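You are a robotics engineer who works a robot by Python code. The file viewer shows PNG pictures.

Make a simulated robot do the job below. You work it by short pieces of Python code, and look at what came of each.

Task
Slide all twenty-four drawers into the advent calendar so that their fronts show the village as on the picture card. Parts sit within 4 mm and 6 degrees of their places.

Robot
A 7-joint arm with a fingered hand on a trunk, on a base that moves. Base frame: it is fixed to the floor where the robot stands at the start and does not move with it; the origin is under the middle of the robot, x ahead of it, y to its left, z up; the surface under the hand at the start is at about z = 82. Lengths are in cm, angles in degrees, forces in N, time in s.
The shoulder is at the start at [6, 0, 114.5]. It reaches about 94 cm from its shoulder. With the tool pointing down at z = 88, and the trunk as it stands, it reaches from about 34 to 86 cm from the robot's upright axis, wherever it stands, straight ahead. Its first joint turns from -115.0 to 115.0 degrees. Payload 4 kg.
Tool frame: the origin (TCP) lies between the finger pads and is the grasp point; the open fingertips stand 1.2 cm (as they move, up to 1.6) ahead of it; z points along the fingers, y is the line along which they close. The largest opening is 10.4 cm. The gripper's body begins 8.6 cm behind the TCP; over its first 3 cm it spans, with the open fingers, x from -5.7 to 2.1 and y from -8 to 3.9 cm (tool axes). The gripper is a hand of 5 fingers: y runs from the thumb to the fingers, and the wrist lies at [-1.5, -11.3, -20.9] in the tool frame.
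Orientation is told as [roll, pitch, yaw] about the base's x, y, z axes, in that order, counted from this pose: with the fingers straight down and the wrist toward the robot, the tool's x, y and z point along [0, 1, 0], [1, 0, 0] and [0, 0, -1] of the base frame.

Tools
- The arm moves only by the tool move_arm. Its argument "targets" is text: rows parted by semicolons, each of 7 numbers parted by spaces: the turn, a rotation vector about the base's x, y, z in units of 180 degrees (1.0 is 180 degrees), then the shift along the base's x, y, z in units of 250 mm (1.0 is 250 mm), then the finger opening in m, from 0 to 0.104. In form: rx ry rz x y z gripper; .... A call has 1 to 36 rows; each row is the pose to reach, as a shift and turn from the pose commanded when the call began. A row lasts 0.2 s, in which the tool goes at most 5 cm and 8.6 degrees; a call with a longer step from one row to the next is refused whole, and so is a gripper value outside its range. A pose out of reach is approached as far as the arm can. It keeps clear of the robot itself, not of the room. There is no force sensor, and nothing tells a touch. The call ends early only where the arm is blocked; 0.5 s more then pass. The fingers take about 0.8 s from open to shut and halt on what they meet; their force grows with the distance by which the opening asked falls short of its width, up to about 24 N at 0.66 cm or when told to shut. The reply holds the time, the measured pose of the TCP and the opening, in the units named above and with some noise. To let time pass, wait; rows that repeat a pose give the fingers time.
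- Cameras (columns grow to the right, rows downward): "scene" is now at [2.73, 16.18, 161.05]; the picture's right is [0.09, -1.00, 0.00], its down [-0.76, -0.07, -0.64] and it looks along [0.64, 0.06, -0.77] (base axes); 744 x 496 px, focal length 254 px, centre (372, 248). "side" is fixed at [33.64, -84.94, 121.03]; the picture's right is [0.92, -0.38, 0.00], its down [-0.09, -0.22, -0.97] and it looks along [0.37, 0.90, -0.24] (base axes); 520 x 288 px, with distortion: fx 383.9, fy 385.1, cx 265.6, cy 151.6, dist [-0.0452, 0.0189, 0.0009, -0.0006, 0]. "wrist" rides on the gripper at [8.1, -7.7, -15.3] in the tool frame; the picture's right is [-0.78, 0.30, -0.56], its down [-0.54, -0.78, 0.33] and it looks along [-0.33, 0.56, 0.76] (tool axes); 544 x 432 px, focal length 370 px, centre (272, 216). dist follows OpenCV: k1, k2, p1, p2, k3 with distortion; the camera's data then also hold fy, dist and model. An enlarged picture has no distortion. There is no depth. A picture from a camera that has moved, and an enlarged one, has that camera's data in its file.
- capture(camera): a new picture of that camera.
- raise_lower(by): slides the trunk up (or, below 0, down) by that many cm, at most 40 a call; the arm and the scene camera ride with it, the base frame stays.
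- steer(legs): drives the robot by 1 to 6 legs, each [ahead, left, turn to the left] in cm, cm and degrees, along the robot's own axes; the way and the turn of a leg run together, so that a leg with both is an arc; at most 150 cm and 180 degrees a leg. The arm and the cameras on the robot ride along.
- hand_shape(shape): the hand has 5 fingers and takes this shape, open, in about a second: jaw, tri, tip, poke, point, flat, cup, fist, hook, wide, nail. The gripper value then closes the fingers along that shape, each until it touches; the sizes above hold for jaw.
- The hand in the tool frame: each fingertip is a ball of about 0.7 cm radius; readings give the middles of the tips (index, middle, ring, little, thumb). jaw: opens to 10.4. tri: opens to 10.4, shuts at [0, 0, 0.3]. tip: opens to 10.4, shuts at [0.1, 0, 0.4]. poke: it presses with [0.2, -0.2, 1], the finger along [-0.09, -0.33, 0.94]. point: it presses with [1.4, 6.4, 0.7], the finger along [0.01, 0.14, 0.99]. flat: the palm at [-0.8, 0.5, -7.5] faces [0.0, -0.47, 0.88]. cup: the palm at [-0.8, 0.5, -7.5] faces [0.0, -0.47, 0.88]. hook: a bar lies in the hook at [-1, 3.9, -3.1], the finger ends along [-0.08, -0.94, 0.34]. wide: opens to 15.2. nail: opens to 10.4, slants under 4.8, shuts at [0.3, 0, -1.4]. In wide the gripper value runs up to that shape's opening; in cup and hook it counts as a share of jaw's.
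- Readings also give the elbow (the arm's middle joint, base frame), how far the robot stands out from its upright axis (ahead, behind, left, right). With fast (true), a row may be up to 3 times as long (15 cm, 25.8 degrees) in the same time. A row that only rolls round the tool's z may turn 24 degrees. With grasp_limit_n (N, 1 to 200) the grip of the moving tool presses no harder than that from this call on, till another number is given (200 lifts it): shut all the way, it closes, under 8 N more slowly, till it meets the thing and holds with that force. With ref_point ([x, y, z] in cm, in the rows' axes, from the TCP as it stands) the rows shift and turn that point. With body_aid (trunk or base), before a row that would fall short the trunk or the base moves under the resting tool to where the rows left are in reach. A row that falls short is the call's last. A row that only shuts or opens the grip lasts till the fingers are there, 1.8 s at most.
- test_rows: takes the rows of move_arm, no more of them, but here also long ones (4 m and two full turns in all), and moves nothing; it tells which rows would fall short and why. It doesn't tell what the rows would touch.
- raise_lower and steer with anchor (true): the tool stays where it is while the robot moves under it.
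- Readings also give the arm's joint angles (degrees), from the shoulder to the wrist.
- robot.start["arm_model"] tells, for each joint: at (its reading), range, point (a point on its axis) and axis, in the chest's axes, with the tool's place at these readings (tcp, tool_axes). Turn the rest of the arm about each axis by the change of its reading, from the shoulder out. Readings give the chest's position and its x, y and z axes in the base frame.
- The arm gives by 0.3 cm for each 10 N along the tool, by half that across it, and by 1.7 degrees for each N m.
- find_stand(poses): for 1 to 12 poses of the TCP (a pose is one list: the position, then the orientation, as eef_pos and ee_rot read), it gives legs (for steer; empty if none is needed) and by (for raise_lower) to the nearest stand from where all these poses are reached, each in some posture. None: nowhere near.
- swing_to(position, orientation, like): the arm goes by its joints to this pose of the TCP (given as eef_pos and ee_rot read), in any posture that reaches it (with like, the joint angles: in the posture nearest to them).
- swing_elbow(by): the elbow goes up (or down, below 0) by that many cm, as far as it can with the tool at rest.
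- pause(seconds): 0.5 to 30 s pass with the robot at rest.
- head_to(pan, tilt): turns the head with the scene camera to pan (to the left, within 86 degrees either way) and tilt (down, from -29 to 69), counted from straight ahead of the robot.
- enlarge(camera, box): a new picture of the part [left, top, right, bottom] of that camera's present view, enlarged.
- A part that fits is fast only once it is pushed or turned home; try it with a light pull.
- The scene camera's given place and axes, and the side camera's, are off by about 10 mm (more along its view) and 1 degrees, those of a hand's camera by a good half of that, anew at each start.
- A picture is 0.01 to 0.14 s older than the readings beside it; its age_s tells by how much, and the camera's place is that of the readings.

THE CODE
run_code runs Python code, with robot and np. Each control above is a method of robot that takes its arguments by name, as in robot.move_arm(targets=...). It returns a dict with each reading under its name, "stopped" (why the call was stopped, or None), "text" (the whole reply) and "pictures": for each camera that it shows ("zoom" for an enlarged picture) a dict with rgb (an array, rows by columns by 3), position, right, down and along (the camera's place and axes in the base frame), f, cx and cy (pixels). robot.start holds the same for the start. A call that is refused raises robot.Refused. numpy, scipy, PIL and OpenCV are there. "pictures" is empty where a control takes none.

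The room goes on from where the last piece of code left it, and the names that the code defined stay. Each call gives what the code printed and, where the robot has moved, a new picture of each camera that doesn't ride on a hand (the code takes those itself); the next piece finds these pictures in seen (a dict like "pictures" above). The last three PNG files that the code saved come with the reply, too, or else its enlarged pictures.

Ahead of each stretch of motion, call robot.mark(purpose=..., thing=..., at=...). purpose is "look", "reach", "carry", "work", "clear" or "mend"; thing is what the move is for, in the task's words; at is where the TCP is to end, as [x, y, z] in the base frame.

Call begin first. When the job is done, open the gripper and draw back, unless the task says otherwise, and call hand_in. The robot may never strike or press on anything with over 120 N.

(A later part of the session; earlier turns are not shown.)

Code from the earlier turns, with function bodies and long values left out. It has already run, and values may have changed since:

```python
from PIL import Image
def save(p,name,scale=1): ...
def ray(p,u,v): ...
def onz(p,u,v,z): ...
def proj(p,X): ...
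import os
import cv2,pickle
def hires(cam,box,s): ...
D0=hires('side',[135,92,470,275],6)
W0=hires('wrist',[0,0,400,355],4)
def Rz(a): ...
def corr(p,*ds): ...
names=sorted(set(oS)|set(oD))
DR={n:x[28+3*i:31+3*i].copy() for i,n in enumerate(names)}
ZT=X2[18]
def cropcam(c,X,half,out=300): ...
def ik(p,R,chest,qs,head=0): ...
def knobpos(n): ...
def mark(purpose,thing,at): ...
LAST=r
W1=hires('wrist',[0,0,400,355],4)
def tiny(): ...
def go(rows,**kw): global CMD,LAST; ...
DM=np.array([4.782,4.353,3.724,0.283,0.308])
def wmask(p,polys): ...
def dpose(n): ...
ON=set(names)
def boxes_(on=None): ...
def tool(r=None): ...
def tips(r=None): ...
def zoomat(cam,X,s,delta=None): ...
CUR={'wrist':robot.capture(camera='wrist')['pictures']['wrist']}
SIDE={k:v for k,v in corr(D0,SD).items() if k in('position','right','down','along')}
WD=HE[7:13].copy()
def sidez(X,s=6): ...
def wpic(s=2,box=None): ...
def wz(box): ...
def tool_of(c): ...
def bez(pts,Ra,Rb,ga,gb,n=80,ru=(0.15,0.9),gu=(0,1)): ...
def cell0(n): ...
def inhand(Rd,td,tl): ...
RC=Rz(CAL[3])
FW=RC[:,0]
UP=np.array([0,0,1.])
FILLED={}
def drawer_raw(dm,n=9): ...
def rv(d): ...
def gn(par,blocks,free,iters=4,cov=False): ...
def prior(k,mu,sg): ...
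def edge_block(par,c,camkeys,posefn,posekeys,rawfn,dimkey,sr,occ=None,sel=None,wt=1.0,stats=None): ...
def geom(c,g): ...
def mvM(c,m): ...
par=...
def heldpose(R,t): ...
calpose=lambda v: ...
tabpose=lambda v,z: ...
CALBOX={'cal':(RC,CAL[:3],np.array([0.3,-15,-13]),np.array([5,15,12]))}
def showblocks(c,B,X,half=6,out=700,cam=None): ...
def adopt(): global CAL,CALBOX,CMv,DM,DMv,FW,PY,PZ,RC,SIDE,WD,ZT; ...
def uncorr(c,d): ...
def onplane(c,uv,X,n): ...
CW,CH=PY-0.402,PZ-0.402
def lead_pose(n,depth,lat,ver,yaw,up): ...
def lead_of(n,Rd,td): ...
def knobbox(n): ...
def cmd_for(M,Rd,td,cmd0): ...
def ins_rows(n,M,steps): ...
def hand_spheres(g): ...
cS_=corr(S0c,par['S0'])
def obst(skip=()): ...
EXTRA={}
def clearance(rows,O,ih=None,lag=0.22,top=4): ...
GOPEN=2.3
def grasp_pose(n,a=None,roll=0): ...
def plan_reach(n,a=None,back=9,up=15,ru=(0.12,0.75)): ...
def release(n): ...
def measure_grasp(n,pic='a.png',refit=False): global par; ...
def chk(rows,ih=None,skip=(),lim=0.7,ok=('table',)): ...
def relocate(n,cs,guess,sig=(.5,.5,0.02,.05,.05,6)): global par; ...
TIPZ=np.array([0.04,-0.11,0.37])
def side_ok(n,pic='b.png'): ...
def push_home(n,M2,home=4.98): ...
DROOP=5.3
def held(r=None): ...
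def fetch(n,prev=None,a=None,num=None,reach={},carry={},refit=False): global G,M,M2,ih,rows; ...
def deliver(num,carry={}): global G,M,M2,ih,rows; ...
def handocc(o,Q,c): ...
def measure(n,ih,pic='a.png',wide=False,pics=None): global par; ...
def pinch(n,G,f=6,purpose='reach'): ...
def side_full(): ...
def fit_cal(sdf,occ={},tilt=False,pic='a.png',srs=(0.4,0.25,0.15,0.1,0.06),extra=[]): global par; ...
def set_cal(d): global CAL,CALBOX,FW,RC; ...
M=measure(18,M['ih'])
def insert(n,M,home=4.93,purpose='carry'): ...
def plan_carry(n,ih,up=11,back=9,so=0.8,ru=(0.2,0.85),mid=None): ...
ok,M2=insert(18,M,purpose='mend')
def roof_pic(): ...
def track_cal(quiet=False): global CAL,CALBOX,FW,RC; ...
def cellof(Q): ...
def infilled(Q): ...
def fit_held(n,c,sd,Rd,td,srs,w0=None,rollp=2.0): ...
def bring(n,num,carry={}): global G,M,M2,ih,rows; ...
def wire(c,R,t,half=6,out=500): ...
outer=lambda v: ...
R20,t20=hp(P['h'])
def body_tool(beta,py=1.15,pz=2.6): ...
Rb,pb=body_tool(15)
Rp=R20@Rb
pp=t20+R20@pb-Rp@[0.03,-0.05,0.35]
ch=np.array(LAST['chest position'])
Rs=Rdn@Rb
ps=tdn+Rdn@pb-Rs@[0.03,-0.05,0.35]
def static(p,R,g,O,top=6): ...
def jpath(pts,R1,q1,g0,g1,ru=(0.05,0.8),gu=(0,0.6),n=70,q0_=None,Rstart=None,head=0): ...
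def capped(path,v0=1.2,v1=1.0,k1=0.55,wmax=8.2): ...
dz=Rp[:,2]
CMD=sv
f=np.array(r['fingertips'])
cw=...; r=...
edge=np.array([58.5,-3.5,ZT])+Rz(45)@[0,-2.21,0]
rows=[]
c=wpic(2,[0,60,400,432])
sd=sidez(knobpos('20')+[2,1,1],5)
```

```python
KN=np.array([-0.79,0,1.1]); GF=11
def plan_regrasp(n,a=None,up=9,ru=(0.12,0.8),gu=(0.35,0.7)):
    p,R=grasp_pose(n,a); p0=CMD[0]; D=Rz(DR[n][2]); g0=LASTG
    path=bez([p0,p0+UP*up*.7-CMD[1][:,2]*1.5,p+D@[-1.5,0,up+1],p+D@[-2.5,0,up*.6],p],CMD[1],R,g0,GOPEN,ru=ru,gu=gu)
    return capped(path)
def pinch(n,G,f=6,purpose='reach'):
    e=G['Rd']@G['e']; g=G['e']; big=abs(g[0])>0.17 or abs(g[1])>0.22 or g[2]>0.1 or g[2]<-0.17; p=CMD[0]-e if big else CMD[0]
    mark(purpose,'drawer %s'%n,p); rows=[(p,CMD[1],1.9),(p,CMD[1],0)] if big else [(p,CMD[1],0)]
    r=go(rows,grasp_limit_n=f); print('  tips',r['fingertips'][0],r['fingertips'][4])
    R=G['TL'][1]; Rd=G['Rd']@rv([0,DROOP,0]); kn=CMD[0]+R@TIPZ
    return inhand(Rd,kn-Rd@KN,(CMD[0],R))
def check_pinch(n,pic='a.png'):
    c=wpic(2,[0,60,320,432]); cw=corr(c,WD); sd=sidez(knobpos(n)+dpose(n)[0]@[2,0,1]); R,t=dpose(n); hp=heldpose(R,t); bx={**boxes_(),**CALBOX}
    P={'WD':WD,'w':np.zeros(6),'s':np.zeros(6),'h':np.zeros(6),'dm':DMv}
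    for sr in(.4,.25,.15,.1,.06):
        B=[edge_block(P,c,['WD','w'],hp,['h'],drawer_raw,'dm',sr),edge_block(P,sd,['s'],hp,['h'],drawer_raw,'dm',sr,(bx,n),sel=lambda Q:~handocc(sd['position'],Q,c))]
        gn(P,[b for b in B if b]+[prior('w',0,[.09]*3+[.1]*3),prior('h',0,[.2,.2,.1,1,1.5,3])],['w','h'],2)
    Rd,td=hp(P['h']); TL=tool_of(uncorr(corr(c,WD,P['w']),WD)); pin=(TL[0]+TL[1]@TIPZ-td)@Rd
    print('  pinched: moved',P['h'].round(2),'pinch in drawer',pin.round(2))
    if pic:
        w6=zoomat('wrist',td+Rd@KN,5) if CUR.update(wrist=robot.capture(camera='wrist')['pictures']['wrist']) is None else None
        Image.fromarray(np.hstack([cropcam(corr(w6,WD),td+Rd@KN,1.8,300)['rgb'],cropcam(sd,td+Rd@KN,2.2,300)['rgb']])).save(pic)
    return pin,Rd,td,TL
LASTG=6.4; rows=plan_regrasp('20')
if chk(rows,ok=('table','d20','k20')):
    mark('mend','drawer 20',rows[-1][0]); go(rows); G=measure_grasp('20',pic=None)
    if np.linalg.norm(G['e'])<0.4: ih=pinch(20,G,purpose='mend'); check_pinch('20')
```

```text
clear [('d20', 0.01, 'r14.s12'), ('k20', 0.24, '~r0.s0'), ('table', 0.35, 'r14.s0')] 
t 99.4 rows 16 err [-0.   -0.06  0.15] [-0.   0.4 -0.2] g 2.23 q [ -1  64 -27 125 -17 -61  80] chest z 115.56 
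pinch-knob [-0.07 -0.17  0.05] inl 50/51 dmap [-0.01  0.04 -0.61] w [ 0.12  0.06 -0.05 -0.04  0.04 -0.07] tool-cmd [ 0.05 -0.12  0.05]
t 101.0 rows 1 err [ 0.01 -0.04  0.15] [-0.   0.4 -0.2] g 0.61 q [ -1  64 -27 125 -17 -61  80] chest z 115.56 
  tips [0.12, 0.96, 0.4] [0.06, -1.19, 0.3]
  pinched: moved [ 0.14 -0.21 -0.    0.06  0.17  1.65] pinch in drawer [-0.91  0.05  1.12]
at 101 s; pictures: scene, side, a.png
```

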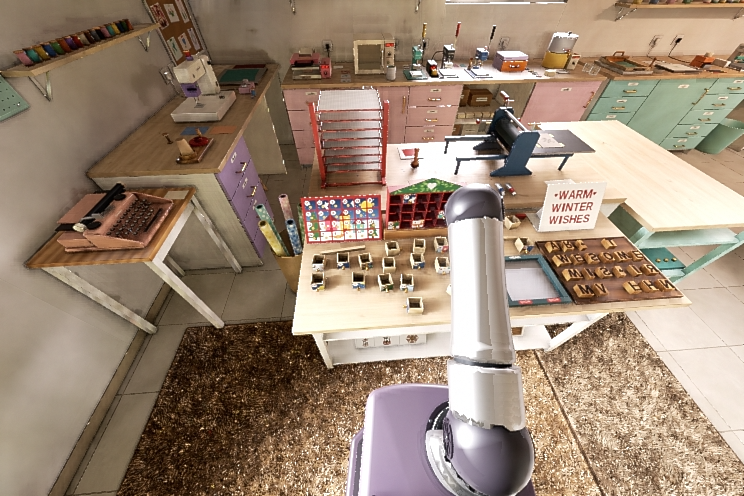

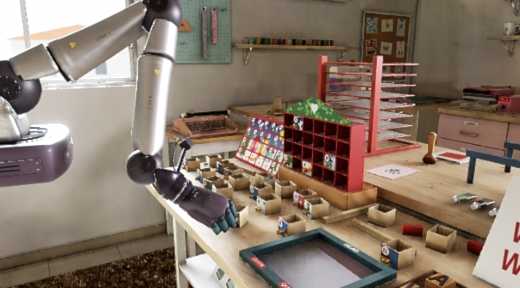

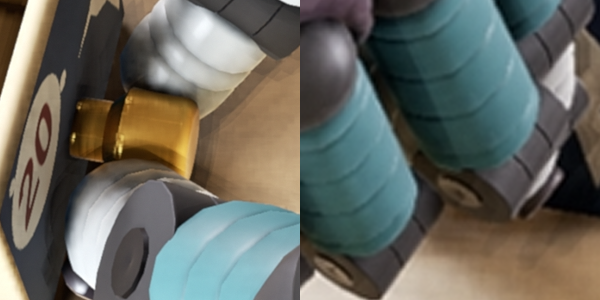

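```python
def pin_of(M): return ((M['TL'][0]+M['TL'][1]@TIPZ-M['td'])@M['Rd']).round(2)
def deliver(num,carry={},purpose='carry'):
    global G,M,M2,ih,rows
    rows=plan_carry(num,ih,**carry)
    if not chk(rows,ih,ok=('table','plinth')): print('PATH?'); return False
    mark(purpose,'drawer %s'%num,rows[-1][0]); r=go(rows,grasp_limit_n=GF)
    if r['stopped'] or not held(): print('NOT HELD'); return False
    M=measure(num,ih,wide=True); L=lead_of(num,M['Rd'],M['td']); print('  pinch in drawer',pin_of(M),'tips',r['fingertips'][0],r['fingertips'][4])
    if abs(L[0]+.8)>.6 or abs(L[1]-.2)>.8 or abs(L[2]-.2)>.9 or abs(L[5])>6: print('ODD POSE'); return False
    ok,M2=insert(num,M,purpose=purpose); print('  pinch in drawer',pin_of(M2)); return ok
ON.discard('20'); print(deliver(20))
```

```text
clear [('table', -0.44, '~r0.s96'), ('cal', 1.17, 'r12.s102'), ('roof0', 1.33, 'r12.s94'), ('roof1', 1.33, 'r12.s94'), ('roof2', 1.33, 'r12.s94'), ('roof3', 1.33, 'r12.s94')] 
t 104.1 rows 14 err [0.01 0.13 0.04] [ 0.3  0.1 -0.4] g 0.52 q [-54  81 -78  89  53  24  96] chest z 115.66 
lead [-0.56  0.42  0.12  7.32  6.09 -2.69] inl [(100, 100), (52, 52), (78, 78), (44, 49), (2, 3)] w [-0.08 -0.06  0.08] tool-cmd [ 0.12  0.05 -0.03] 
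  pinch in drawer [-0.9   0.1   1.07] tips [0.02, 0.85, 0.42] [0.15, -1.09, 0.31]
t 106.0 rows 8 err [-0.01  0.01  0.06] [ 0.1  0.2 -0.2] g 0.61 q [-49  74 -73  86  52  23  87] chest z 115.66 
lead [ 1.03  0.01  0.03  2.29  2.97 -0.08] inl [(89, 89), (30, 30), (68, 68), (25, 26), (4, 4)] w [-0.16  0.05  0.1 ] tool-cmd [ 0.07 -0.02 -0.05] 
t 107.5 rows 6 err [-0.13  0.04  0.01] [ 0.1  0.1 -0.4] g 0.61 q [-43  76 -73  74  50  29  88] chest z 115.66 
  pinch in drawer [-0.84  0.08  1.05]
True
at 108 s; pictures: scene, side, a.png, c.png, b.png
```

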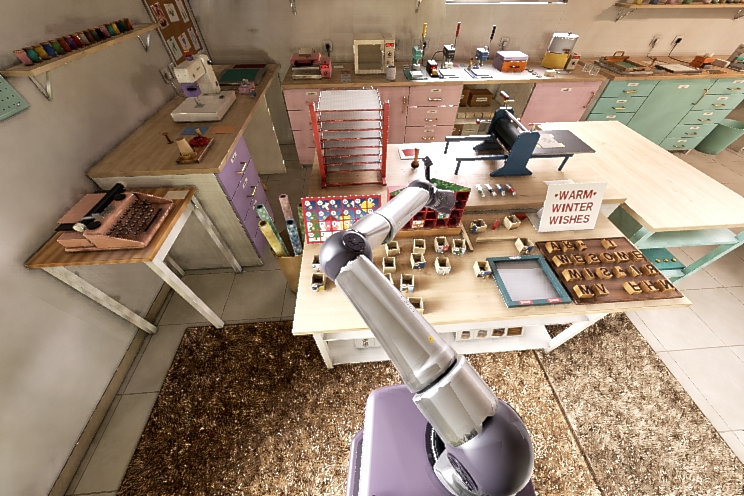

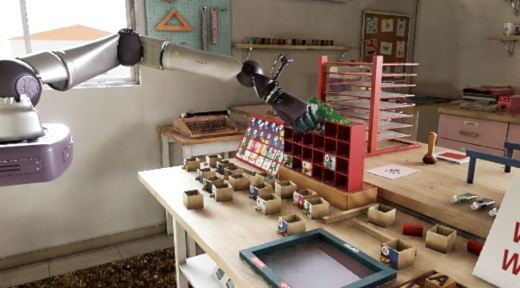

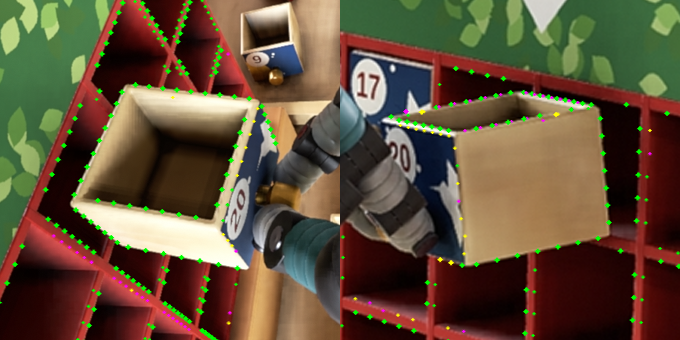

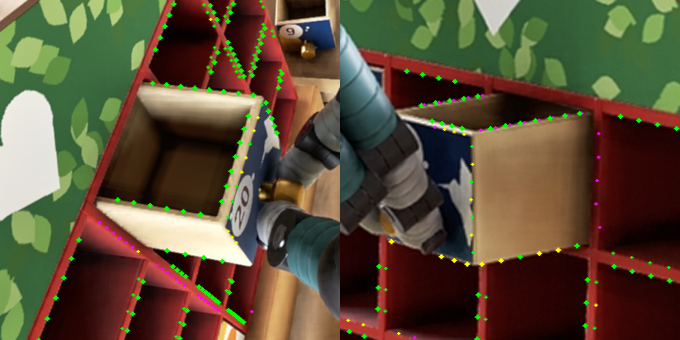

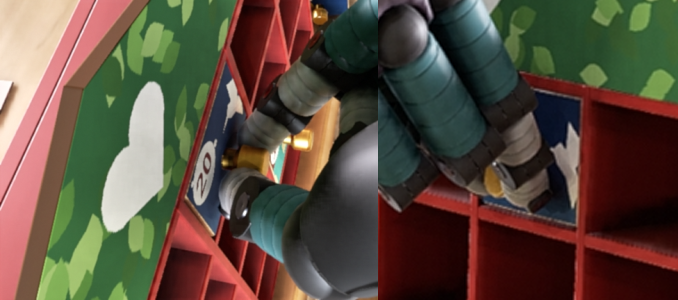

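```python
cD_=geom(D0,SIDE)
def height(uvt,uvb):
    b=onz(cD_,*uvb,ZT); o,d=ray(cD_,*uvt); s=((b-o)[:2]@d[:2])/(d[:2]@d[:2]); return b,(o+s*d)[2]-ZT
print(height((626,950),(626,998)))
hF=height((626,950),(626,998))[1]
Fc=[onz(cD_,*uv,ZT+hF) for uv in[(626,950),(1110,813),(1572,1085)]]; print(Fc)
def boxab(a,b,w,h,off=0):
    a=np.array(a)[:2]; b=np.array(b)[:2]; d=b-a; return (Rz(np.degrees(np.arctan2(d[1],d[0]))),np.r_[a,ZT],np.array([0,off-w/2,0]),np.array([np.linalg.norm(d),off+w/2,h]))
EXTRA['frame']=boxab(Fc[0],Fc[1],24,hF,-12)
for nm,t_,b_ in[('stick1',(1139,762),(1139,795)),('stick2',(1297,768),(1297,798)),('red',(1728,818),(1724,870))]: print(nm,height(t_,b_))
cW=corr(W0,par['WD'],par['W0'])
s1=[onz(cD_,*uv,ZT+1.5) for uv in[(1131,757),(1440,674)]]; s2=[onz(cD_,*uv,ZT+1.4) for uv in[(1308,764),(1690,945)]]; rb_=[onz(cD_,*uv,ZT+2) for uv in[(1604,800),(1727,811)]]
s3=[onz(cS_,*uv,ZT+1.4) for uv in[(216,447),(473,416)]]
print(s1,s2,rb_,s3,onz(cD_,1998,900,ZT+2))
EXTRA.update(stick1=boxab(*s1,1.6,1.6),stick2=boxab(*s2,1.6,1.6),red=boxab(*rb_,2.2,2.2),stick3=boxab(*s3,1.6,1.6))
r=robot.capture(camera='scene'); sc=hires('scene',[440,170,610,285],5); save(sc,'a.png')
```

```text
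(array([ 55.569, -18.557,  81.99 ]), np.float64(1.7858804649799396))
[array([ 55.594, -18.565,  83.776]), array([ 76.153, -15.448,  83.776]), array([ 79.304, -37.328,  83.776])]
stick1 (array([ 80.138, -11.107,  81.99 ]), np.float64(1.4445292226867679))
stick2 (array([ 85.935, -13.801,  81.99 ]), np.float64(1.3067402967690356))
red (array([ 97.172, -25.378,  81.99 ]), np.float64(2.1271756969649545))
[array([ 79.982, -10.63 ,  83.49 ]), array([97.501, -7.981, 83.49 ])] [array([ 86.395, -13.772,  83.39 ]), array([ 89.589, -31.405,  83.39 ])] [array([ 94.131, -22.077,  83.99 ]), array([ 97.78 , -24.643,  83.99 ])] [array([74.089, 49.908, 83.39 ]), array([78.612, 32.217, 83.39 ])] [101.106 -33.854  83.99 ]
at 108 s; pictures: a.png
```

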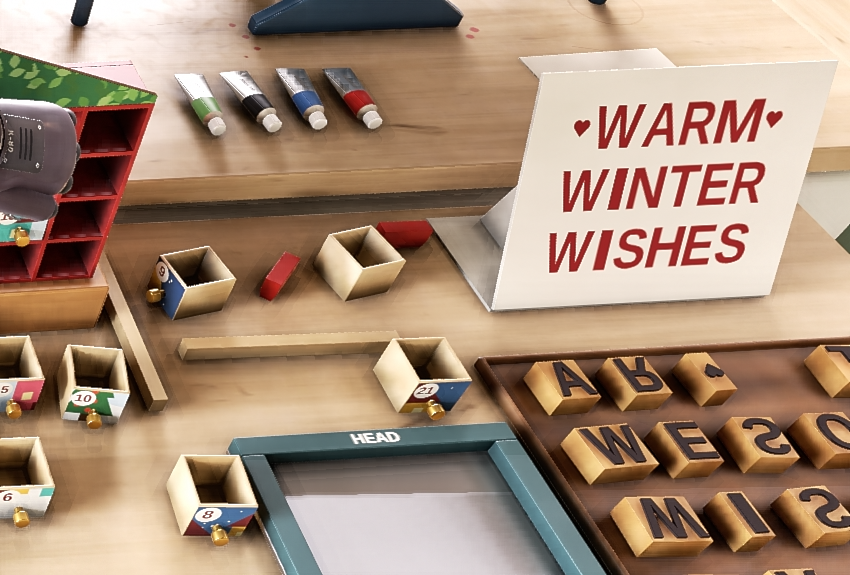

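```python
for a in(52,56,60): print(a,static(*grasp_pose('8',a),GOPEN,obst(),4))
def bring(n,num,carry={}):
    global G,M,M2,ih,rows
    track_cal()
    ih=pinch(num,G)
    if not held(): print('NOT HELD'); return False
    pin,Rd,td,TL=check_pinch(n,pic=None)
    if pin[0]<-1.12 or pin[2]>1.3 or pin[2]<0.8: print('PINCH OFF'); return False
    Rd=Rd@rv([0,DROOP,0]); kn=TL[0]+TL[1]@TIPZ; ih=inhand(Rd,kn-Rd@pin,TL)
    ON.discard(n); return deliver(num,carry)
print(fetch('8',20,a=57))
```

```text
52 [('d8', 0.01, 12), ('table', 0.35, 0), ('k8', 0.49, 12), ('frame', 0.63, 43)]
56 [('d8', 0.01, 12), ('table', 0.35, 0), ('k8', 0.49, 12), ('frame', 0.64, 2)]
60 [('d8', 0.01, 12), ('table', 0.35, 0), ('k8', 0.49, 12), ('frame', 0.65, 2)]
t 108.9 rows 1 err [ 0.06 -0.12  0.01] [ 0.1  0.1 -0.3] g 2.64 q [-43  76 -73  74  50  29  88] chest z 115.63 
  clear [('d8', 0.01, 'r12.s12'), ('cal', 0.07, '~r0.s12'), ('table', 0.35, 'r12.s0'), ('k8', 0.49, 'r12.s12'), ('K20', 0.52, '~r1.s12'), ('frame', 0.65, 'r12.s2')] 
PATH?
False
at 109 s; pictures: scene, side
```

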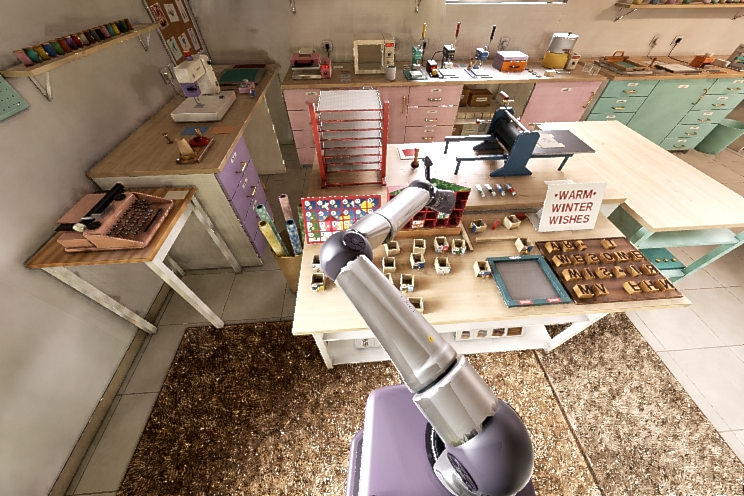

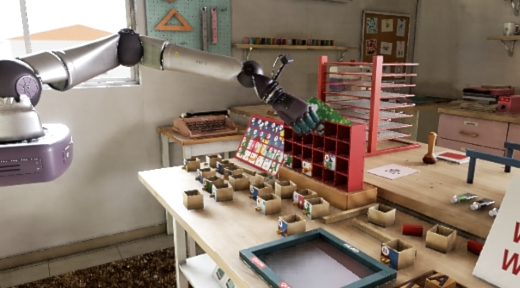

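```python
def fetch(n,prev=None,a=None,num=None,reach={},carry={},refit=False,ok=()):
    global G,M,M2,ih,rows
    num=num or int(n)
    rows=plan_reach(n,a,**reach)
    if not chk(rows,ok=('table','cal','d'+n,'k'+n,'K%s'%prev)+ok): print('PATH?'); return False
    if prev is not None and prev not in FILLED: release(prev)
    mark('reach','drawer %s'%num,rows[-1][0]); r=go(rows)
    if r['stopped']: return False
    G=measure_grasp(n,pic='c.png',refit=refit)
    if np.linalg.norm(G['e'])>0.45: print('GRASP OFF'); return False
    return bring(n,num,carry)
print(fetch('8',20,a=55,ok=('frame',)))
```

```text
clear [('d8', 0.01, 'r12.s12'), ('cal', 0.07, '~r0.s12'), ('table', 0.35, 'r12.s0'), ('k8', 0.49, 'r12.s12'), ('K20', 0.52, '~r1.s12'), ('frame', 0.64, 'r12.s2')] 
t 112.0 rows 14 err [ 0.07 -0.03  0.2 ] [ 0.1 -0.  -0.2] g 2.23 q [-11  65 -30 105  42 -21  65] chest z 115.71 
pinch-knob [-0.04 -0.17  0.09] inl 49/49 dmap [ 0.02  0.04 -1.5 ] w [-0.01 -0.02  0.14 -0.    0.03 -0.06] tool-cmd [-0.02 -0.11  0.09]
  calendar [ 0.01  0.01  0.   -0.03] 6 0.01
t 113.4 rows 1 err [ 0.05 -0.04  0.2 ] [ 0.1 -0.  -0.2] g 0.42 q [-11  65 -30 105  42 -21  65] chest z 115.71 
  tips [0.08, 0.98, 0.48] [-0.05, -1.07, 0.29]
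  pinched: moved [ 0.14 -0.26  0.04 -0.85 -0.    2.77] pinch in drawer [-0.87  0.12  1.15]
  clear [('table', -0.55, '~r0.s102'), ('frame', 0.86, '~r0.s43'), ('cal', 1.17, 'r11.s102')] 
t 116.3 rows 13 err [-0.05  0.14  0.01] [ 0.1  0.2 -0.3] g 0.37 q [-59  90 -82  86  57  34 103] chest z 115.66 
lead [-0.72  0.37  0.29  7.56  7.24 -2.41] inl [(116, 116), (51, 51), (87, 87), (40, 50), (18, 26)] w [0.   0.06 0.08] tool-cmd [0.01 0.01 0.07] 
  pinch in drawer [-0.9   0.13  1.17] tips [0.11, 0.92, 0.34] [0.05, -0.94, 0.28]
t 118.3 rows 8 err [0.01 0.11 0.11] [ 0.1  0.1 -0.3] g 0.34 q [-54  84 -79  82  57  34  93] chest z 114.87 
lead [1.25 0.1  0.06 3.94 3.06 0.49] inl [(87, 87), (31, 31), (83, 83), (22, 23), (22, 29)] w [-0.04  0.02  0.13] tool-cmd [0.05 0.05 0.04] 
t 119.9 rows 6 err [-0.12  0.1   0.08] [ 0.2  0.4 -0.3] g 0.36 q [-47  83 -78  72  54  37  90] chest z 114.87 
  pinch in drawer [-0.91  0.13  1.15]
True
at 120 s; pictures: scene, side, a.png, c.png, b.png
```

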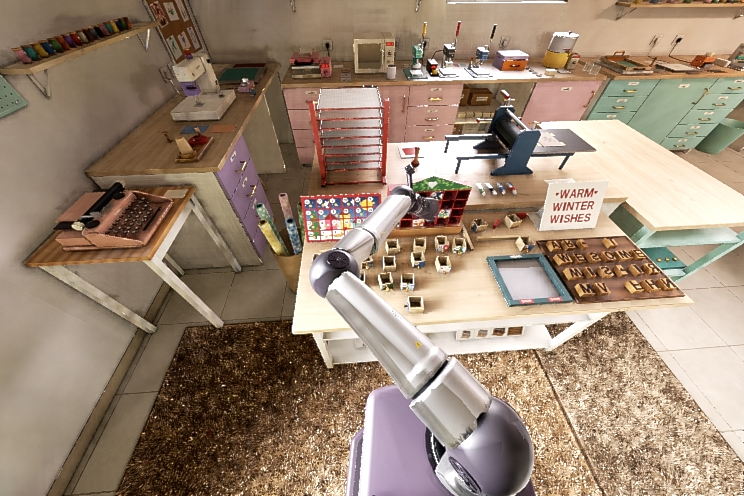

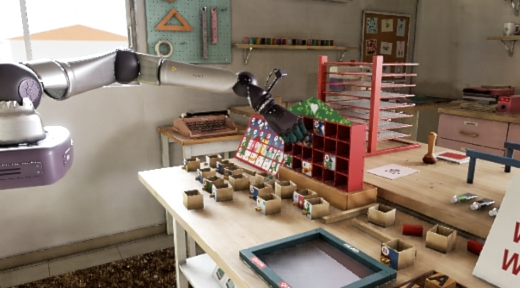

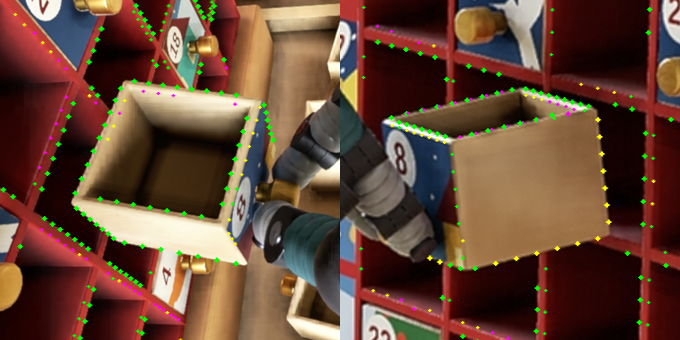

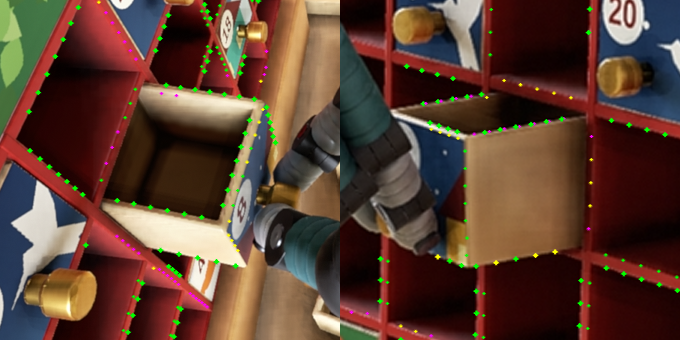

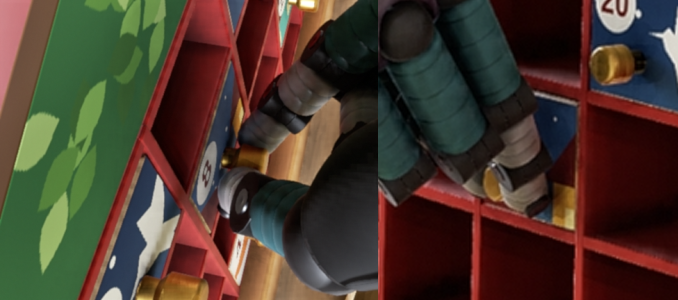

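```python
def bring(n,num,carry={}):
    global G,M,M2,ih,rows
    track_cal()
    ih=pinch(num,G)
    if not held(): print('NOT HELD'); return False
    pin,Rd,td,TL=check_pinch(n,pic=None)
    if pin[0]<-1.12 or pin[2]>1.3 or pin[2]<0.8: print('PINCH OFF'); return False
    Rd=Rd@rv([-1.5,DROOP,-0.7]); kn=TL[0]+TL[1]@TIPZ; ih=inhand(Rd,kn-Rd@pin,TL)
    ON.discard(n); return deliver(num,carry)
def one():
    ims=[np.array(Image.open(f).convert('RGB')) for f in('a.png','b.png')]
    ims=[cv2.resize(i,(int(i.shape[1]*230/i.shape[0]),230),interpolation=cv2.INTER_AREA) for i in ims]
    for f in('a.png','b.png','c.png'):
        if os.path.exists(f): os.remove(f)
    Image.fromarray(np.hstack(ims)).save('d.png')
ok=fetch('6',8); print(ok)
if ok: one()
```

```text
clear [('d6', 0.01, 'r10.s12'), ('cal', 0.12, '~r0.s12'), ('table', 0.35, 'r10.s0'), ('k6', 0.49, 'r10.s12'), ('K20', 1.09, '~r0.s6'), ('K17', 1.16, '~r0.s17')] 
t 121.3 rows 1 err [-0.02 -0.09  0.07] [ 0.2  0.3 -0.2] g 2.48 q [-47  83 -78  72  54  37  90] chest z 114.87 
t 124.1 rows 12 err [-0.15  0.02  0.26] [0.2 0.1 0. ] g 2.11 q [-40  69 -39 109  62 -15  66] chest z 114.86 
pinch-knob [-0.15 -0.07  0.09] inl 50/50 dmap [ 0.04  0.03 -0.64] w [ 0.05  0.05  0.07 -0.02 -0.01 -0.05] tool-cmd [-0.1  -0.05  0.09]
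  calendar [ 0.01  0.01  0.   -0.03] 6 0.01
t 125.5 rows 1 err [-0.13  0.03  0.24] [ 0.2  0.3 -0.1] g 0.39 q [-40  69 -39 109  62 -15  66] chest z 114.86 
  tips [0.07, 1.02, 0.4] [-0.01, -1.1, 0.26]
  pinched: moved [ 0.01 -0.14  0.03  0.    0.39  1.34] pinch in drawer [-0.92  0.1   1.11]
  clear [('table', -0.55, '~r0.s102'), ('plinth', 0.65, 'r8.s102'), ('cal', 1.17, 'r8.s102'), ('dC', 1.31, 'r8.s84'), ('d15', 1.35, 'r8.s90')] 
t 127.8 rows 10 err [0.11 0.12 0.12] [-0.   0.3 -0.3] g 0.4 q [-54  98 -77  85  70  22  97] chest z 114.86 
lead [-0.79  0.11  0.15  5.32  5.95 -1.93] inl [(68, 68), (51, 51), (76, 76), (42, 49), (12, 16)] w [-0.06  0.09  0.02] tool-cmd [0.06 0.05 0.04] 
  pinch in drawer [-0.89  0.13  1.12] tips [0.09, 0.82, 0.4] [-0.04, -1.05, 0.26]
t 129.8 rows 8 err [-0.12  0.1  -0.02] [ 0.2  0.4 -0.2] g 0.43 q [-49  93 -74  81  70  22  89] chest z 114.86 
lead [1.13 0.06 0.1  3.8  4.17 1.08] inl [(52, 52), (32, 32), (66, 66), (23, 28), (13, 15)] w [-0.09 -0.09  0.01] tool-cmd [-0.02  0.1  -0.08] 
t 131.3 rows 6 err [-0.07  0.17  0.09] [ 0.3  0.4 -0.3] g 0.42 q [-43  93 -77  71  65  29  88] chest z 114.03 
  pinch in drawer [-0.9   0.15  1.11]
True
at 131 s; pictures: scene, side, d.png
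```

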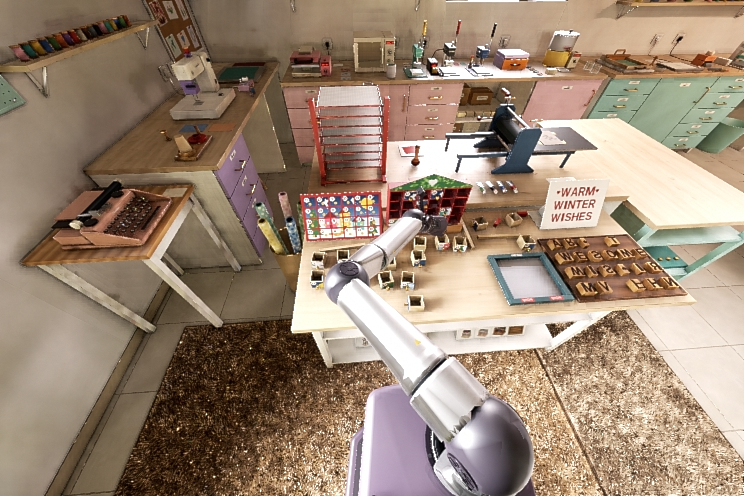

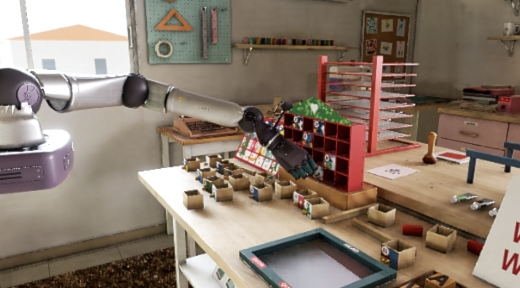

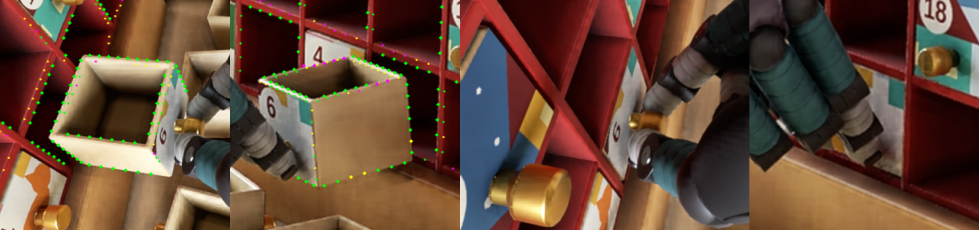

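```python
ok=fetch('10',6,reach=dict(back=7,up=7),carry=dict(up=8,back=4),refit=True); print(ok)
if ok: one()
```

```text
clear [('d10', 0.01, 'r8.s12'), ('cal', 0.02, '~r0.s12'), ('table', 0.35, 'r8.s0'), ('k10', 0.49, '~r8.s0'), ('plinth', 0.83, '~r0.s0'), ('K18', 1.23, '~r0.s6'), ('K4', 1.24, '~r0.s15')] 
t 132.7 rows 1 err [-0.   -0.11  0.11] [ 0.3  0.4 -0.2] g 2.39 q [-43  93 -77  71  65  28  88] chest z 114.03 
t 135.0 rows 10 err [-0.01 -0.04  0.15] [ 0.1  0.1 -0.3] g 2.31 q [-41  96 -72  85  67  24  86] chest z 113.71 
pinch-knob [-0.08 -0.24  0.02] inl 49/49 dmap [ 0.1   0.15 -1.65] w [-0.07  0.01  0.1  -0.02 -0.    0.07] tool-cmd [ 0.   -0.06  0.02]
  calendar [ 0.01  0.01  0.   -0.02] 6 0.009
t 136.7 rows 2 err [ 0.06 -0.01  0.09] [ 0.1 -0.  -0.3] g 0.75 q [-42  96 -72  84  67  24  87] chest z 113.7 
  tips [0.09, 0.83, 0.4] [0.01, -1.35, 0.35]
  pinched: moved [ 0.09  0.02  0.09  0.01  0.83 -0.67] pinch in drawer [-0.79 -0.05  0.97]
  clear [('table', -0.46, '~r0.s102'), ('plinth', 0.65, 'r6.s102'), ('cal', 1.17, 'r6.s102')] 
t 139.4 rows 8 err [-0.06  0.01  0.06] [ 0.1  0.6 -0.3] g 0.53 q [-28  74 -45  85  78  -8  53] chest z 114.04 
lead [-0.87  0.01  0.48  3.59  9.26  0.55] inl [(35, 35), (52, 52), (23, 24), (46, 48), (1, 1)] w [ 0.06 -0.    0.06] tool-cmd [-0.04 -0.09 -0.08] 
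  pinch in drawer [-0.86 -0.02  0.96] tips [0.23, 0.77, 0.4] [0.05, -1.16, 0.29]
t 142.2 rows 8 err [ 0.02 -0.04  0.09] [ 0.   0.3 -0.3] g 0.53 q [-16  67 -27  78 104 -19   6] chest z 113.99 
lead [1.25 0.07 0.1  3.56 1.75 0.73] inl [(28, 28), (30, 30), (21, 21), (23, 23), (10, 10)] w [-0.16  0.06  0.09] tool-cmd [ 0.04 -0.07  0.06] 
t 144.4 rows 6 err [-0.15 -0.01 -0.05] [ 0.3  0.4 -0.4] g 0.53 q [ -9  68 -19  68 108 -22  -9] chest z 114.0 
  pinch in drawer [-0.85 -0.03  0.94]
True
at 144 s; pictures: scene, side, d.png
```

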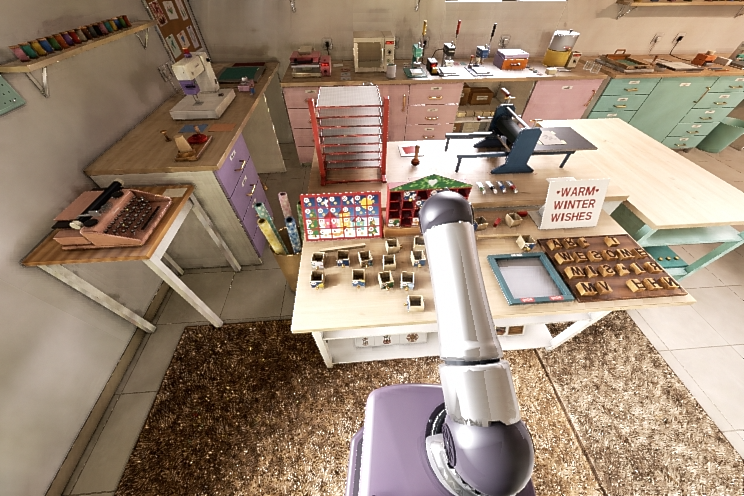

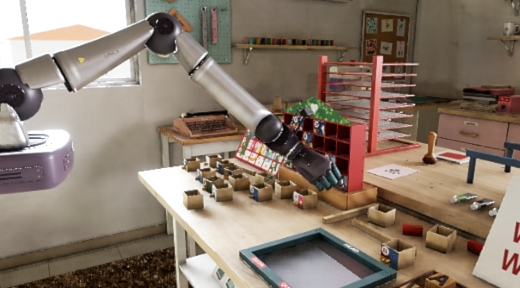

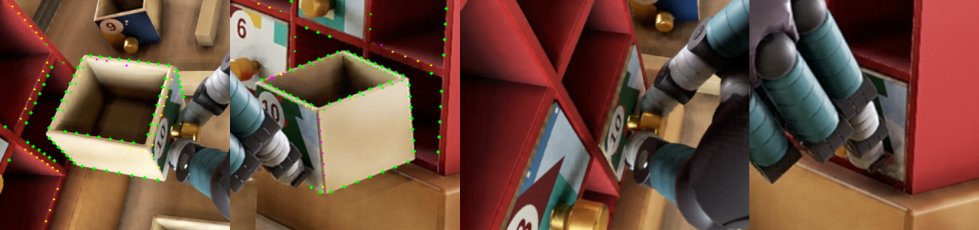

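```python
cW0=corr(W0,WD,par['W0']); cW1=corr(W1,WD,par['W1']); cW0['cam']=cW1['cam']='wrist'
def remap(n,cs):
    bx={**boxes_(names if cs is None else None),**CALBOX}; X=np.r_[DR[n][:2],ZT+2]+Rz(DR[n][2])@[2.4,0,0]; use=[]
    for c_ in cs or [cD_,cS_,cW0,cW1]:
        u,v=proj(c_,X)[0]; h,w=c_['rgb'].shape[:2]
        if 20<u<w-20 and 20<v<h-20: use.append(c_)
    old=DR[n].copy(); best=None
    for d0 in([0,0,0],[0,0,-1.5],[0,0,1.5],[.08,.08,0],[-.08,-.08,0]):
        P={'d':old+d0,'zt':np.array([ZT]),'dm':DMv,'z':np.zeros(6)}
        for sr in(0.3,0.2,0.12,0.08,0.06):
            B=[b for b in[edge_block(P,c_,['z'],tabpose,['d','zt'],drawer_raw,'dm',sr,(bx,n)) for c_ in use] if b]; gn(P,B,['d'],2)
        sc=0;tot=0
        for b in B:
            uv,w,ww,k=b[1].info; e=abs(b[1](*[P[q] for q in b[0]])/ww/k)[w>.28]; sc+=(e<.035).sum(); tot+=len(e)
        if best is None or sc>best[0]: best=(sc,tot,P['d'])
    DR[n]=best[2]; print(n,(DR[n]-old).round(2),best[0],best[1],len(use))
for n in sorted(ON-{'15','C'}): remap(n,None)
sdn=hires('side',[262,170,330,222],6); sdn.update(SIDE); cwn=corr(wpic(2),WD)
for n in('15','C'): remap(n,[sdn])
for a,roll in[(52,0),(55,15)]:
    p,R=grasp_pose('D',a,roll); print(ik(p,R,np.array(LAST['chest position']),np.array([-27,71,1,73,150,-89,46.]))[0].round(0),static(p,R,GOPEN,obst(),5))
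rows=plan_reach('D'); print(len(rows),chk(rows)); tiny()
```

```text
1 [-0.    0.   -0.04] 123 138 3
12 [ 0.  0. -0.] 205 222 4
13 [-0.    0.   -0.02] 201 217 4
14 [ 0.   -0.    0.07] 182 218 4
16 [-0.   -0.   -0.01] 215 231 4
19 [-0.    0.01 -0.1 ] 87 110 2
2 [-0.    0.01 -0.07] 86 102 2
21 [ 0.   -0.    0.16] 53 56 2
23 [-0.    0.   -0.05] 205 222 4
7 [-0.   -0.    0.04] 124 145 3
B [ 0. -0.  0.] 196 223 4
D [ 0.   -0.   -0.03] 142 172 3
E [-0.    0.01  0.1 ] 49 57 4
F [ 0.01  0.   -0.11] 55 55 2
15 [ 0.   -0.28 -2.32] 52 58 1
C [-0.06  0.29  1.53] 46 53 1
[-21.  67.   6.  75. 164. -89.  47.] [('dD', 0.01, 12), ('table', 0.35, 0), ('kD', 0.49, 12), ('d13', 2.38, 19), ('k16', 2.45, 15)]
[-23.  58.   3.  89. 164. -70.  52.] [('table', -0.15, 0), ('dD', 0.01, 12), ('kD', 0.42, 12), ('k16', 2.97, 13), ('d16', 3.81, 17)]
  clear [('dD', 0.01, 'r19.s12'), ('cal', 0.04, '~r0.s12'), ('table', 0.35, 'r19.s0'), ('kD', 0.49, 'r19.s12'), ('plinth', 0.63, '~r0.s0'), ('K18', 1.32, '~r0.s18')] 
21 False
at 144 s; pictures: scene, side, t.png
```

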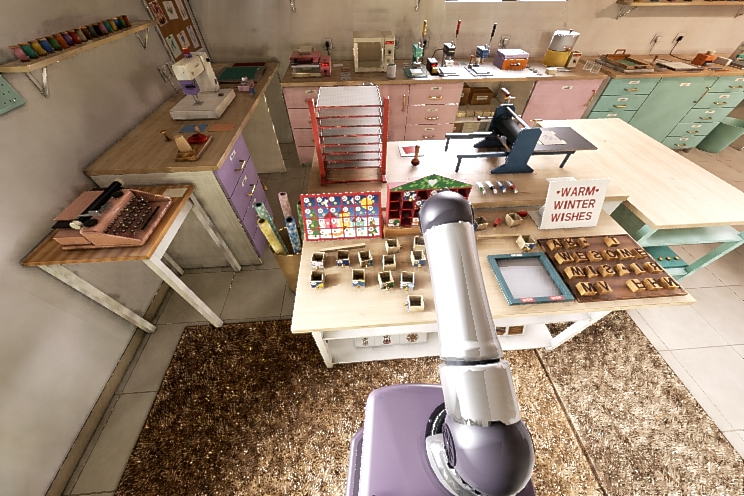

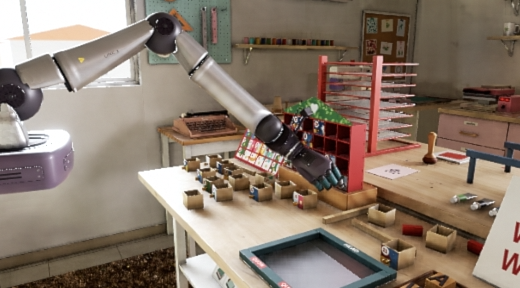

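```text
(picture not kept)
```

```python
def front_view(c,R,t,out=260):
    q=proj(c,np.array([[0,2.21,3.82],[0,-2.21,3.82],[0,-2.21,0],[0,2.21,0]])@R.T+t).astype(np.float32)-.5; h=int(out*3.82/4.42)
    return cv2.warpPerspective(c['rgb'],cv2.getPerspectiveTransform(q,np.float32([[0,0],[out,0],[out,h],[0,h]])),(out,h),flags=cv2.INTER_CUBIC)
def read_front(n):
    CUR['wrist']=robot.capture(camera='wrist')['pictures']['wrist']; R,t=dpose(n); w=corr(zoomat('wrist',t+UP*2,3),WD)
    Image.fromarray(np.hstack([cropcam(w,t+UP*2,3.2,300)['rgb'],cv2.resize(front_view(w,R,t),(347,300))])).save('a.png')
release(10); mark('reach','drawer standing sideways at the front',rows[-1][0]); go(rows); G=measure_grasp('D',pic=None,refit=True); read_front('D')
```

```text
t 145.8 rows 1 err [-0.14 -0.04 -0.06] [ 0.2  0.4 -0.6] g 2.76 q [ -9  68 -19  68 108 -23  -9] chest z 113.99 
t 150.5 rows 21 err [ 0.05  0.02 -0.06] [ 0.1 -0.1 -0.5] g 2.33 q [-10  71  24  75 150 -92  57] chest z 113.93 
pinch-knob [-0.12 -0.12  0.05] inl 46/47 dmap [ 0.15 -0.11 -1.82] w [ 0.03 -0.06 -0.09  0.05  0.06  0.05] tool-cmd [ 0.05 -0.    0.05]
at 150 s; pictures: scene, side, a.png
```

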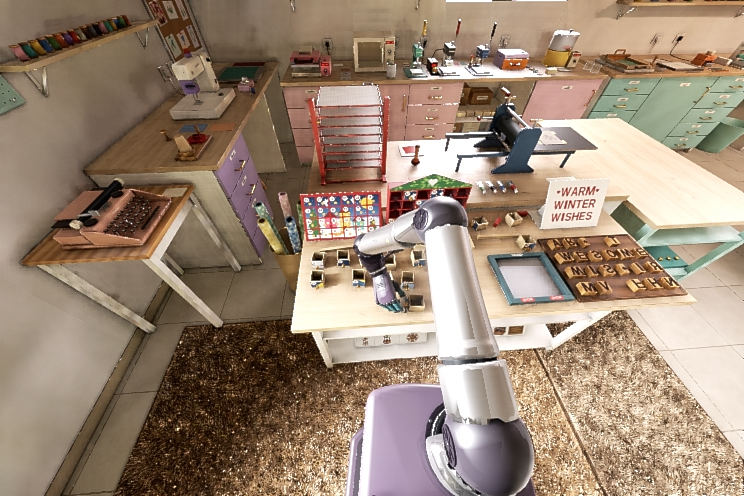

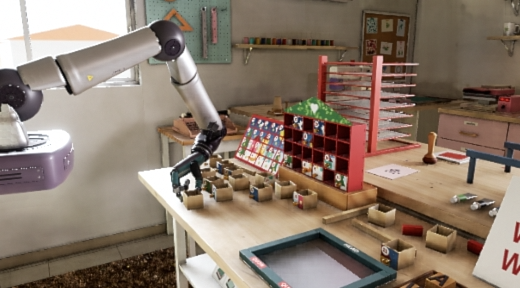

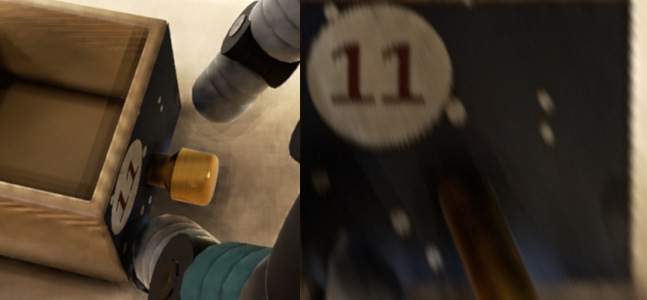

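```python
KN=np.array([-0.82,0,1.08])
ok=bring('D',11); print(ok)
if ok: one()
```

```text
calendar [ 0.01  0.01  0.   -0.02] 6 0.011
t 151.7 rows 1 err [ 0.05  0.01 -0.06] [ 0.1 -0.1 -0.5] g 0.48 q [-10  71  24  75 150 -92  57] chest z 113.93 
  tips [0.09, 0.83, 0.4] [0.0, -1.31, 0.3]
  pinched: moved [-0.06 -0.11  0.04 -1.37  0.31  1.27] pinch in drawer [-0.91 -0.07  1.04]
  clear [('table', -0.53, '~r0.s102'), ('cal', 1.17, 'r17.s102'), ('roof0', 1.55, 'r17.s93')] 
t 155.7 rows 19 err [0.05 0.1  0.05] [ 0.   0.4 -0.2] g 0.38 q [-10  49  24  85  92 -66   9] chest z 113.93 
lead [-0.55  0.25  0.83  6.97  7.86  3.98] inl [(59, 59), (52, 52), (36, 36), (46, 50), (19, 22)] w [ 0.08 -0.01  0.07] tool-cmd [0.16 0.   0.05] 
  pinch in drawer [-1.03 -0.06  0.81] tips [0.32, 0.75, 0.51] [0.2, -1.2, 0.31]
t 158.5 rows 8 err [-0.03 -0.03  0.06] [-0.1  0.1 -0. ] g 0.34 q [-10  51  25  80  92 -66  -3] chest z 113.93 
lead [0.91 0.11 0.03 2.77 2.99 0.67] inl [(16, 33), (33, 33), (15, 26), (24, 29), (3, 18)] w [ 0.1  -0.1   0.11] tool-cmd [-0.05 -0.13 -0.01] POOR FIT
NOT IN AS PLANNED
  pinch in drawer [-1.02 -0.05  0.79]
False
at 158 s; pictures: scene, side, a.png, c.png
```

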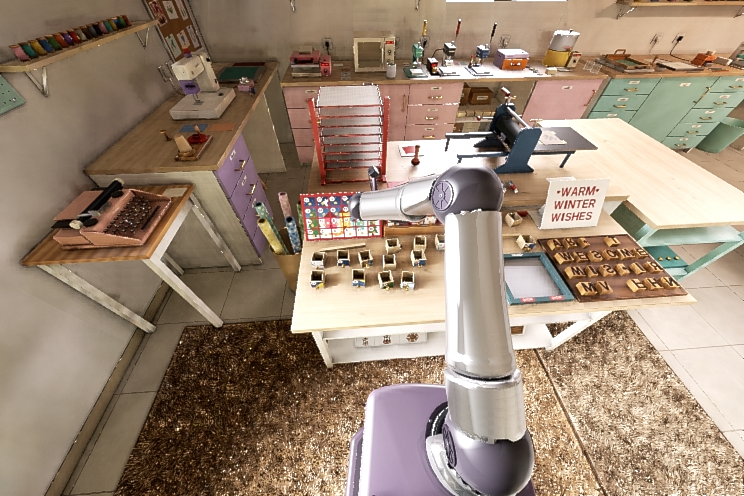

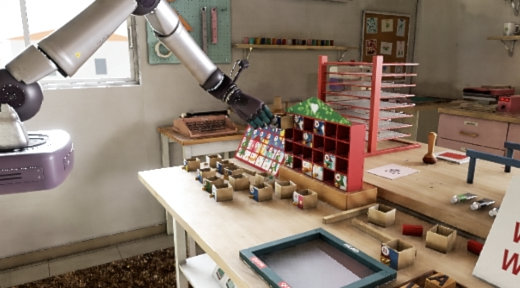

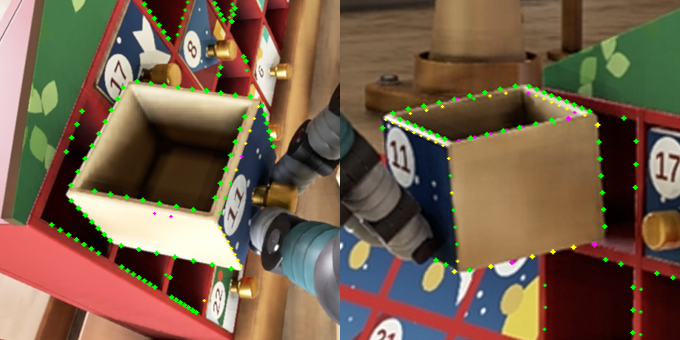

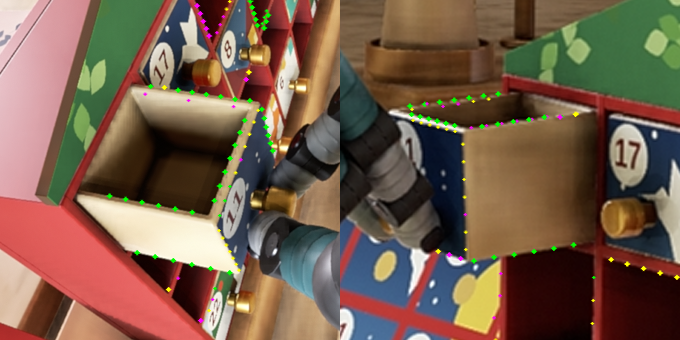

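```python
track_cal(); M2=measure(11,M2['ih'],pic='c.png'); print(pin_of(M2))
sd=sidez(cell0(11)+UP*2); w=wz([80,190,280,349]); Image.fromarray(np.hstack([w['rgb'],cropcam(sd,cell0(11)+UP*2,4,432)['rgb']])).save('a.png')
```

```text
calendar [ 0.17  0.14  0.   -0.91] 6 0.021
lead [0.66 0.06 0.03 1.84 2.95 0.62] inl [(44, 44), (34, 34), (34, 34), (26, 29), (18, 22)] w [-0.12  0.02  0.06] tool-cmd [ 0.09  0.04 -0.01] 
[-1.02 -0.06  0.79]
at 158 s; pictures: c.png, a.png
```

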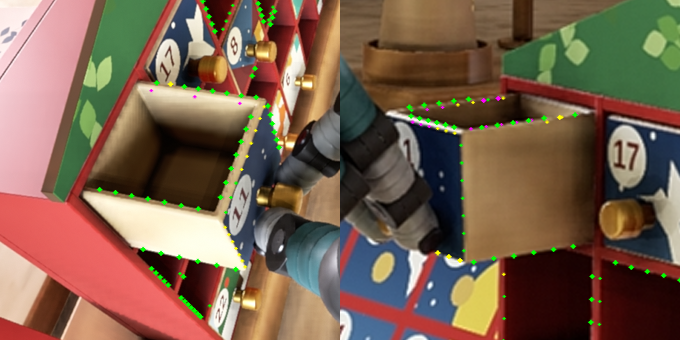

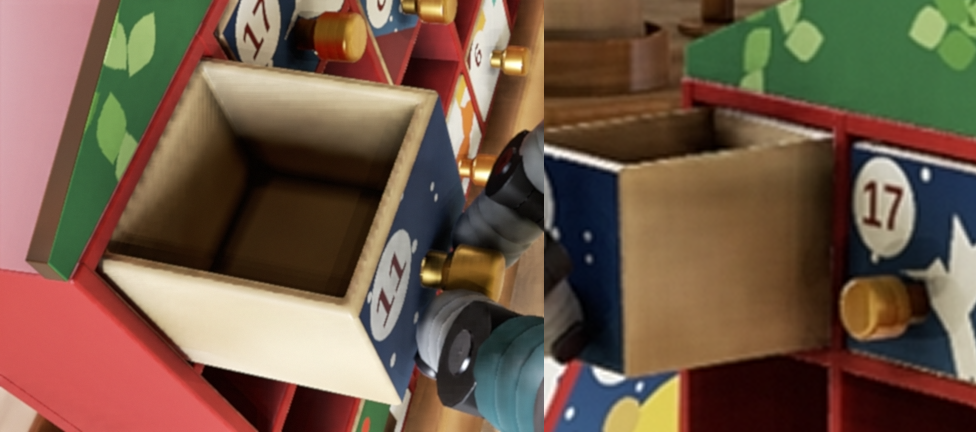

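```python
print(push_home(11,M2))
def lead_pose(n,depth,lat,ver,yaw,up,roll=0):
    Rd=RC@rv([0,0,-yaw])@rv([0,-up,0])@rv([roll,0,0]); o=cell0(n)+[0,0,DM[2]/2]+RC@[depth,CW/2-lat,-CH/2+ver]
    return Rd,o-Rd@[DM[0],DM[1]/2,0]
TILT=6.0; KN=np.array([-0.82,0,1.14])
def insert(n,M,home=4.97,purpose='carry'):
    if not M.get('good',True): return False,M
    L=lead_of(n,M['Rd'],M['td']); T=TILT; steps=[]; rb=-0.3
    err=max(abs(L[1]-.2)/.2,abs(L[2]-.2)/.2,abs(L[3]-T)/2,abs(L[4]-T)/2,abs(L[5]-rb)/1.2)
    if err>2.4:
        rows=ins_rows(n,M,[(-0.4,.2,.2,T,T,rb)]*2); mark(purpose,'drawer %s'%n,rows[-1][0]); go(rows); M=measure(n,M['ih'])
        if not M['good']: return False,M
    elif err>1 or L[0]<-0.7: steps.append((min(-0.35,max(L[0],-0.6)+0.15),.2,.2,T,T,rb))
    steps+=[(-0.12,.2,.2,T,T,rb),(0.15,.18,.17,T,T,rb),(0.19,-0.07,-0.06,T,T,rb),(0.22,-0.15,-0.12,T,T,rb),(0.5,-0.14,-0.11,T-.7,T-.7,rb),(0.78,-0.07,-0.05,4,4,rb),(1.1,0.0,0.0,2.5,2.5,0)]
    rows=ins_rows(n,M,steps); mark(purpose,'drawer %s'%n,rows[-1][0]); r=go(rows); track_cal(quiet=False)
    M2=measure(n,M['ih'],pic='c.png'); L=lead_of(n,M2['Rd'],M2['td'])
    if r['stopped'] or not M2['good'] or not(0.75<L[0]<1.5 and abs(L[1]-.06)<.15 and abs(L[2]-.05)<.15 and abs(L[3]-2.8)<2.2 and abs(L[4]-2.8)<2.5): print('NOT IN AS PLANNED'); return False,M2
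    return push_home(n,M2,home),M2
def pinch(n,G,f=6,purpose='reach'):
    e=G['Rd']@G['e']; g=G['e']; big=abs(g[0])>0.17 or abs(g[1])>0.25 or g[2]>0.14 or g[2]<-0.1; p=CMD[0]-e if big else CMD[0]
    mark(purpose,'drawer %s'%n,p); rows=[(p,CMD[1],1.9),(p,CMD[1],0)] if big else [(p,CMD[1],0)]
    r=go(rows,grasp_limit_n=f)
    R=G['TL'][1]; Rd=G['Rd']@rv([0,DROOP,0]); kn=CMD[0]+R@TIPZ
    return inhand(Rd,kn-Rd@KN,(CMD[0],R))
GF=10
```

```text
t 160.0 rows 6 err [-0.12 -0.05  0.01] [ 0.1  0.2 -0.3] g 0.34 q [-10  56  25  68  95 -66 -14] chest z 113.93 
True
at 160 s; pictures: scene, side, b.png
```

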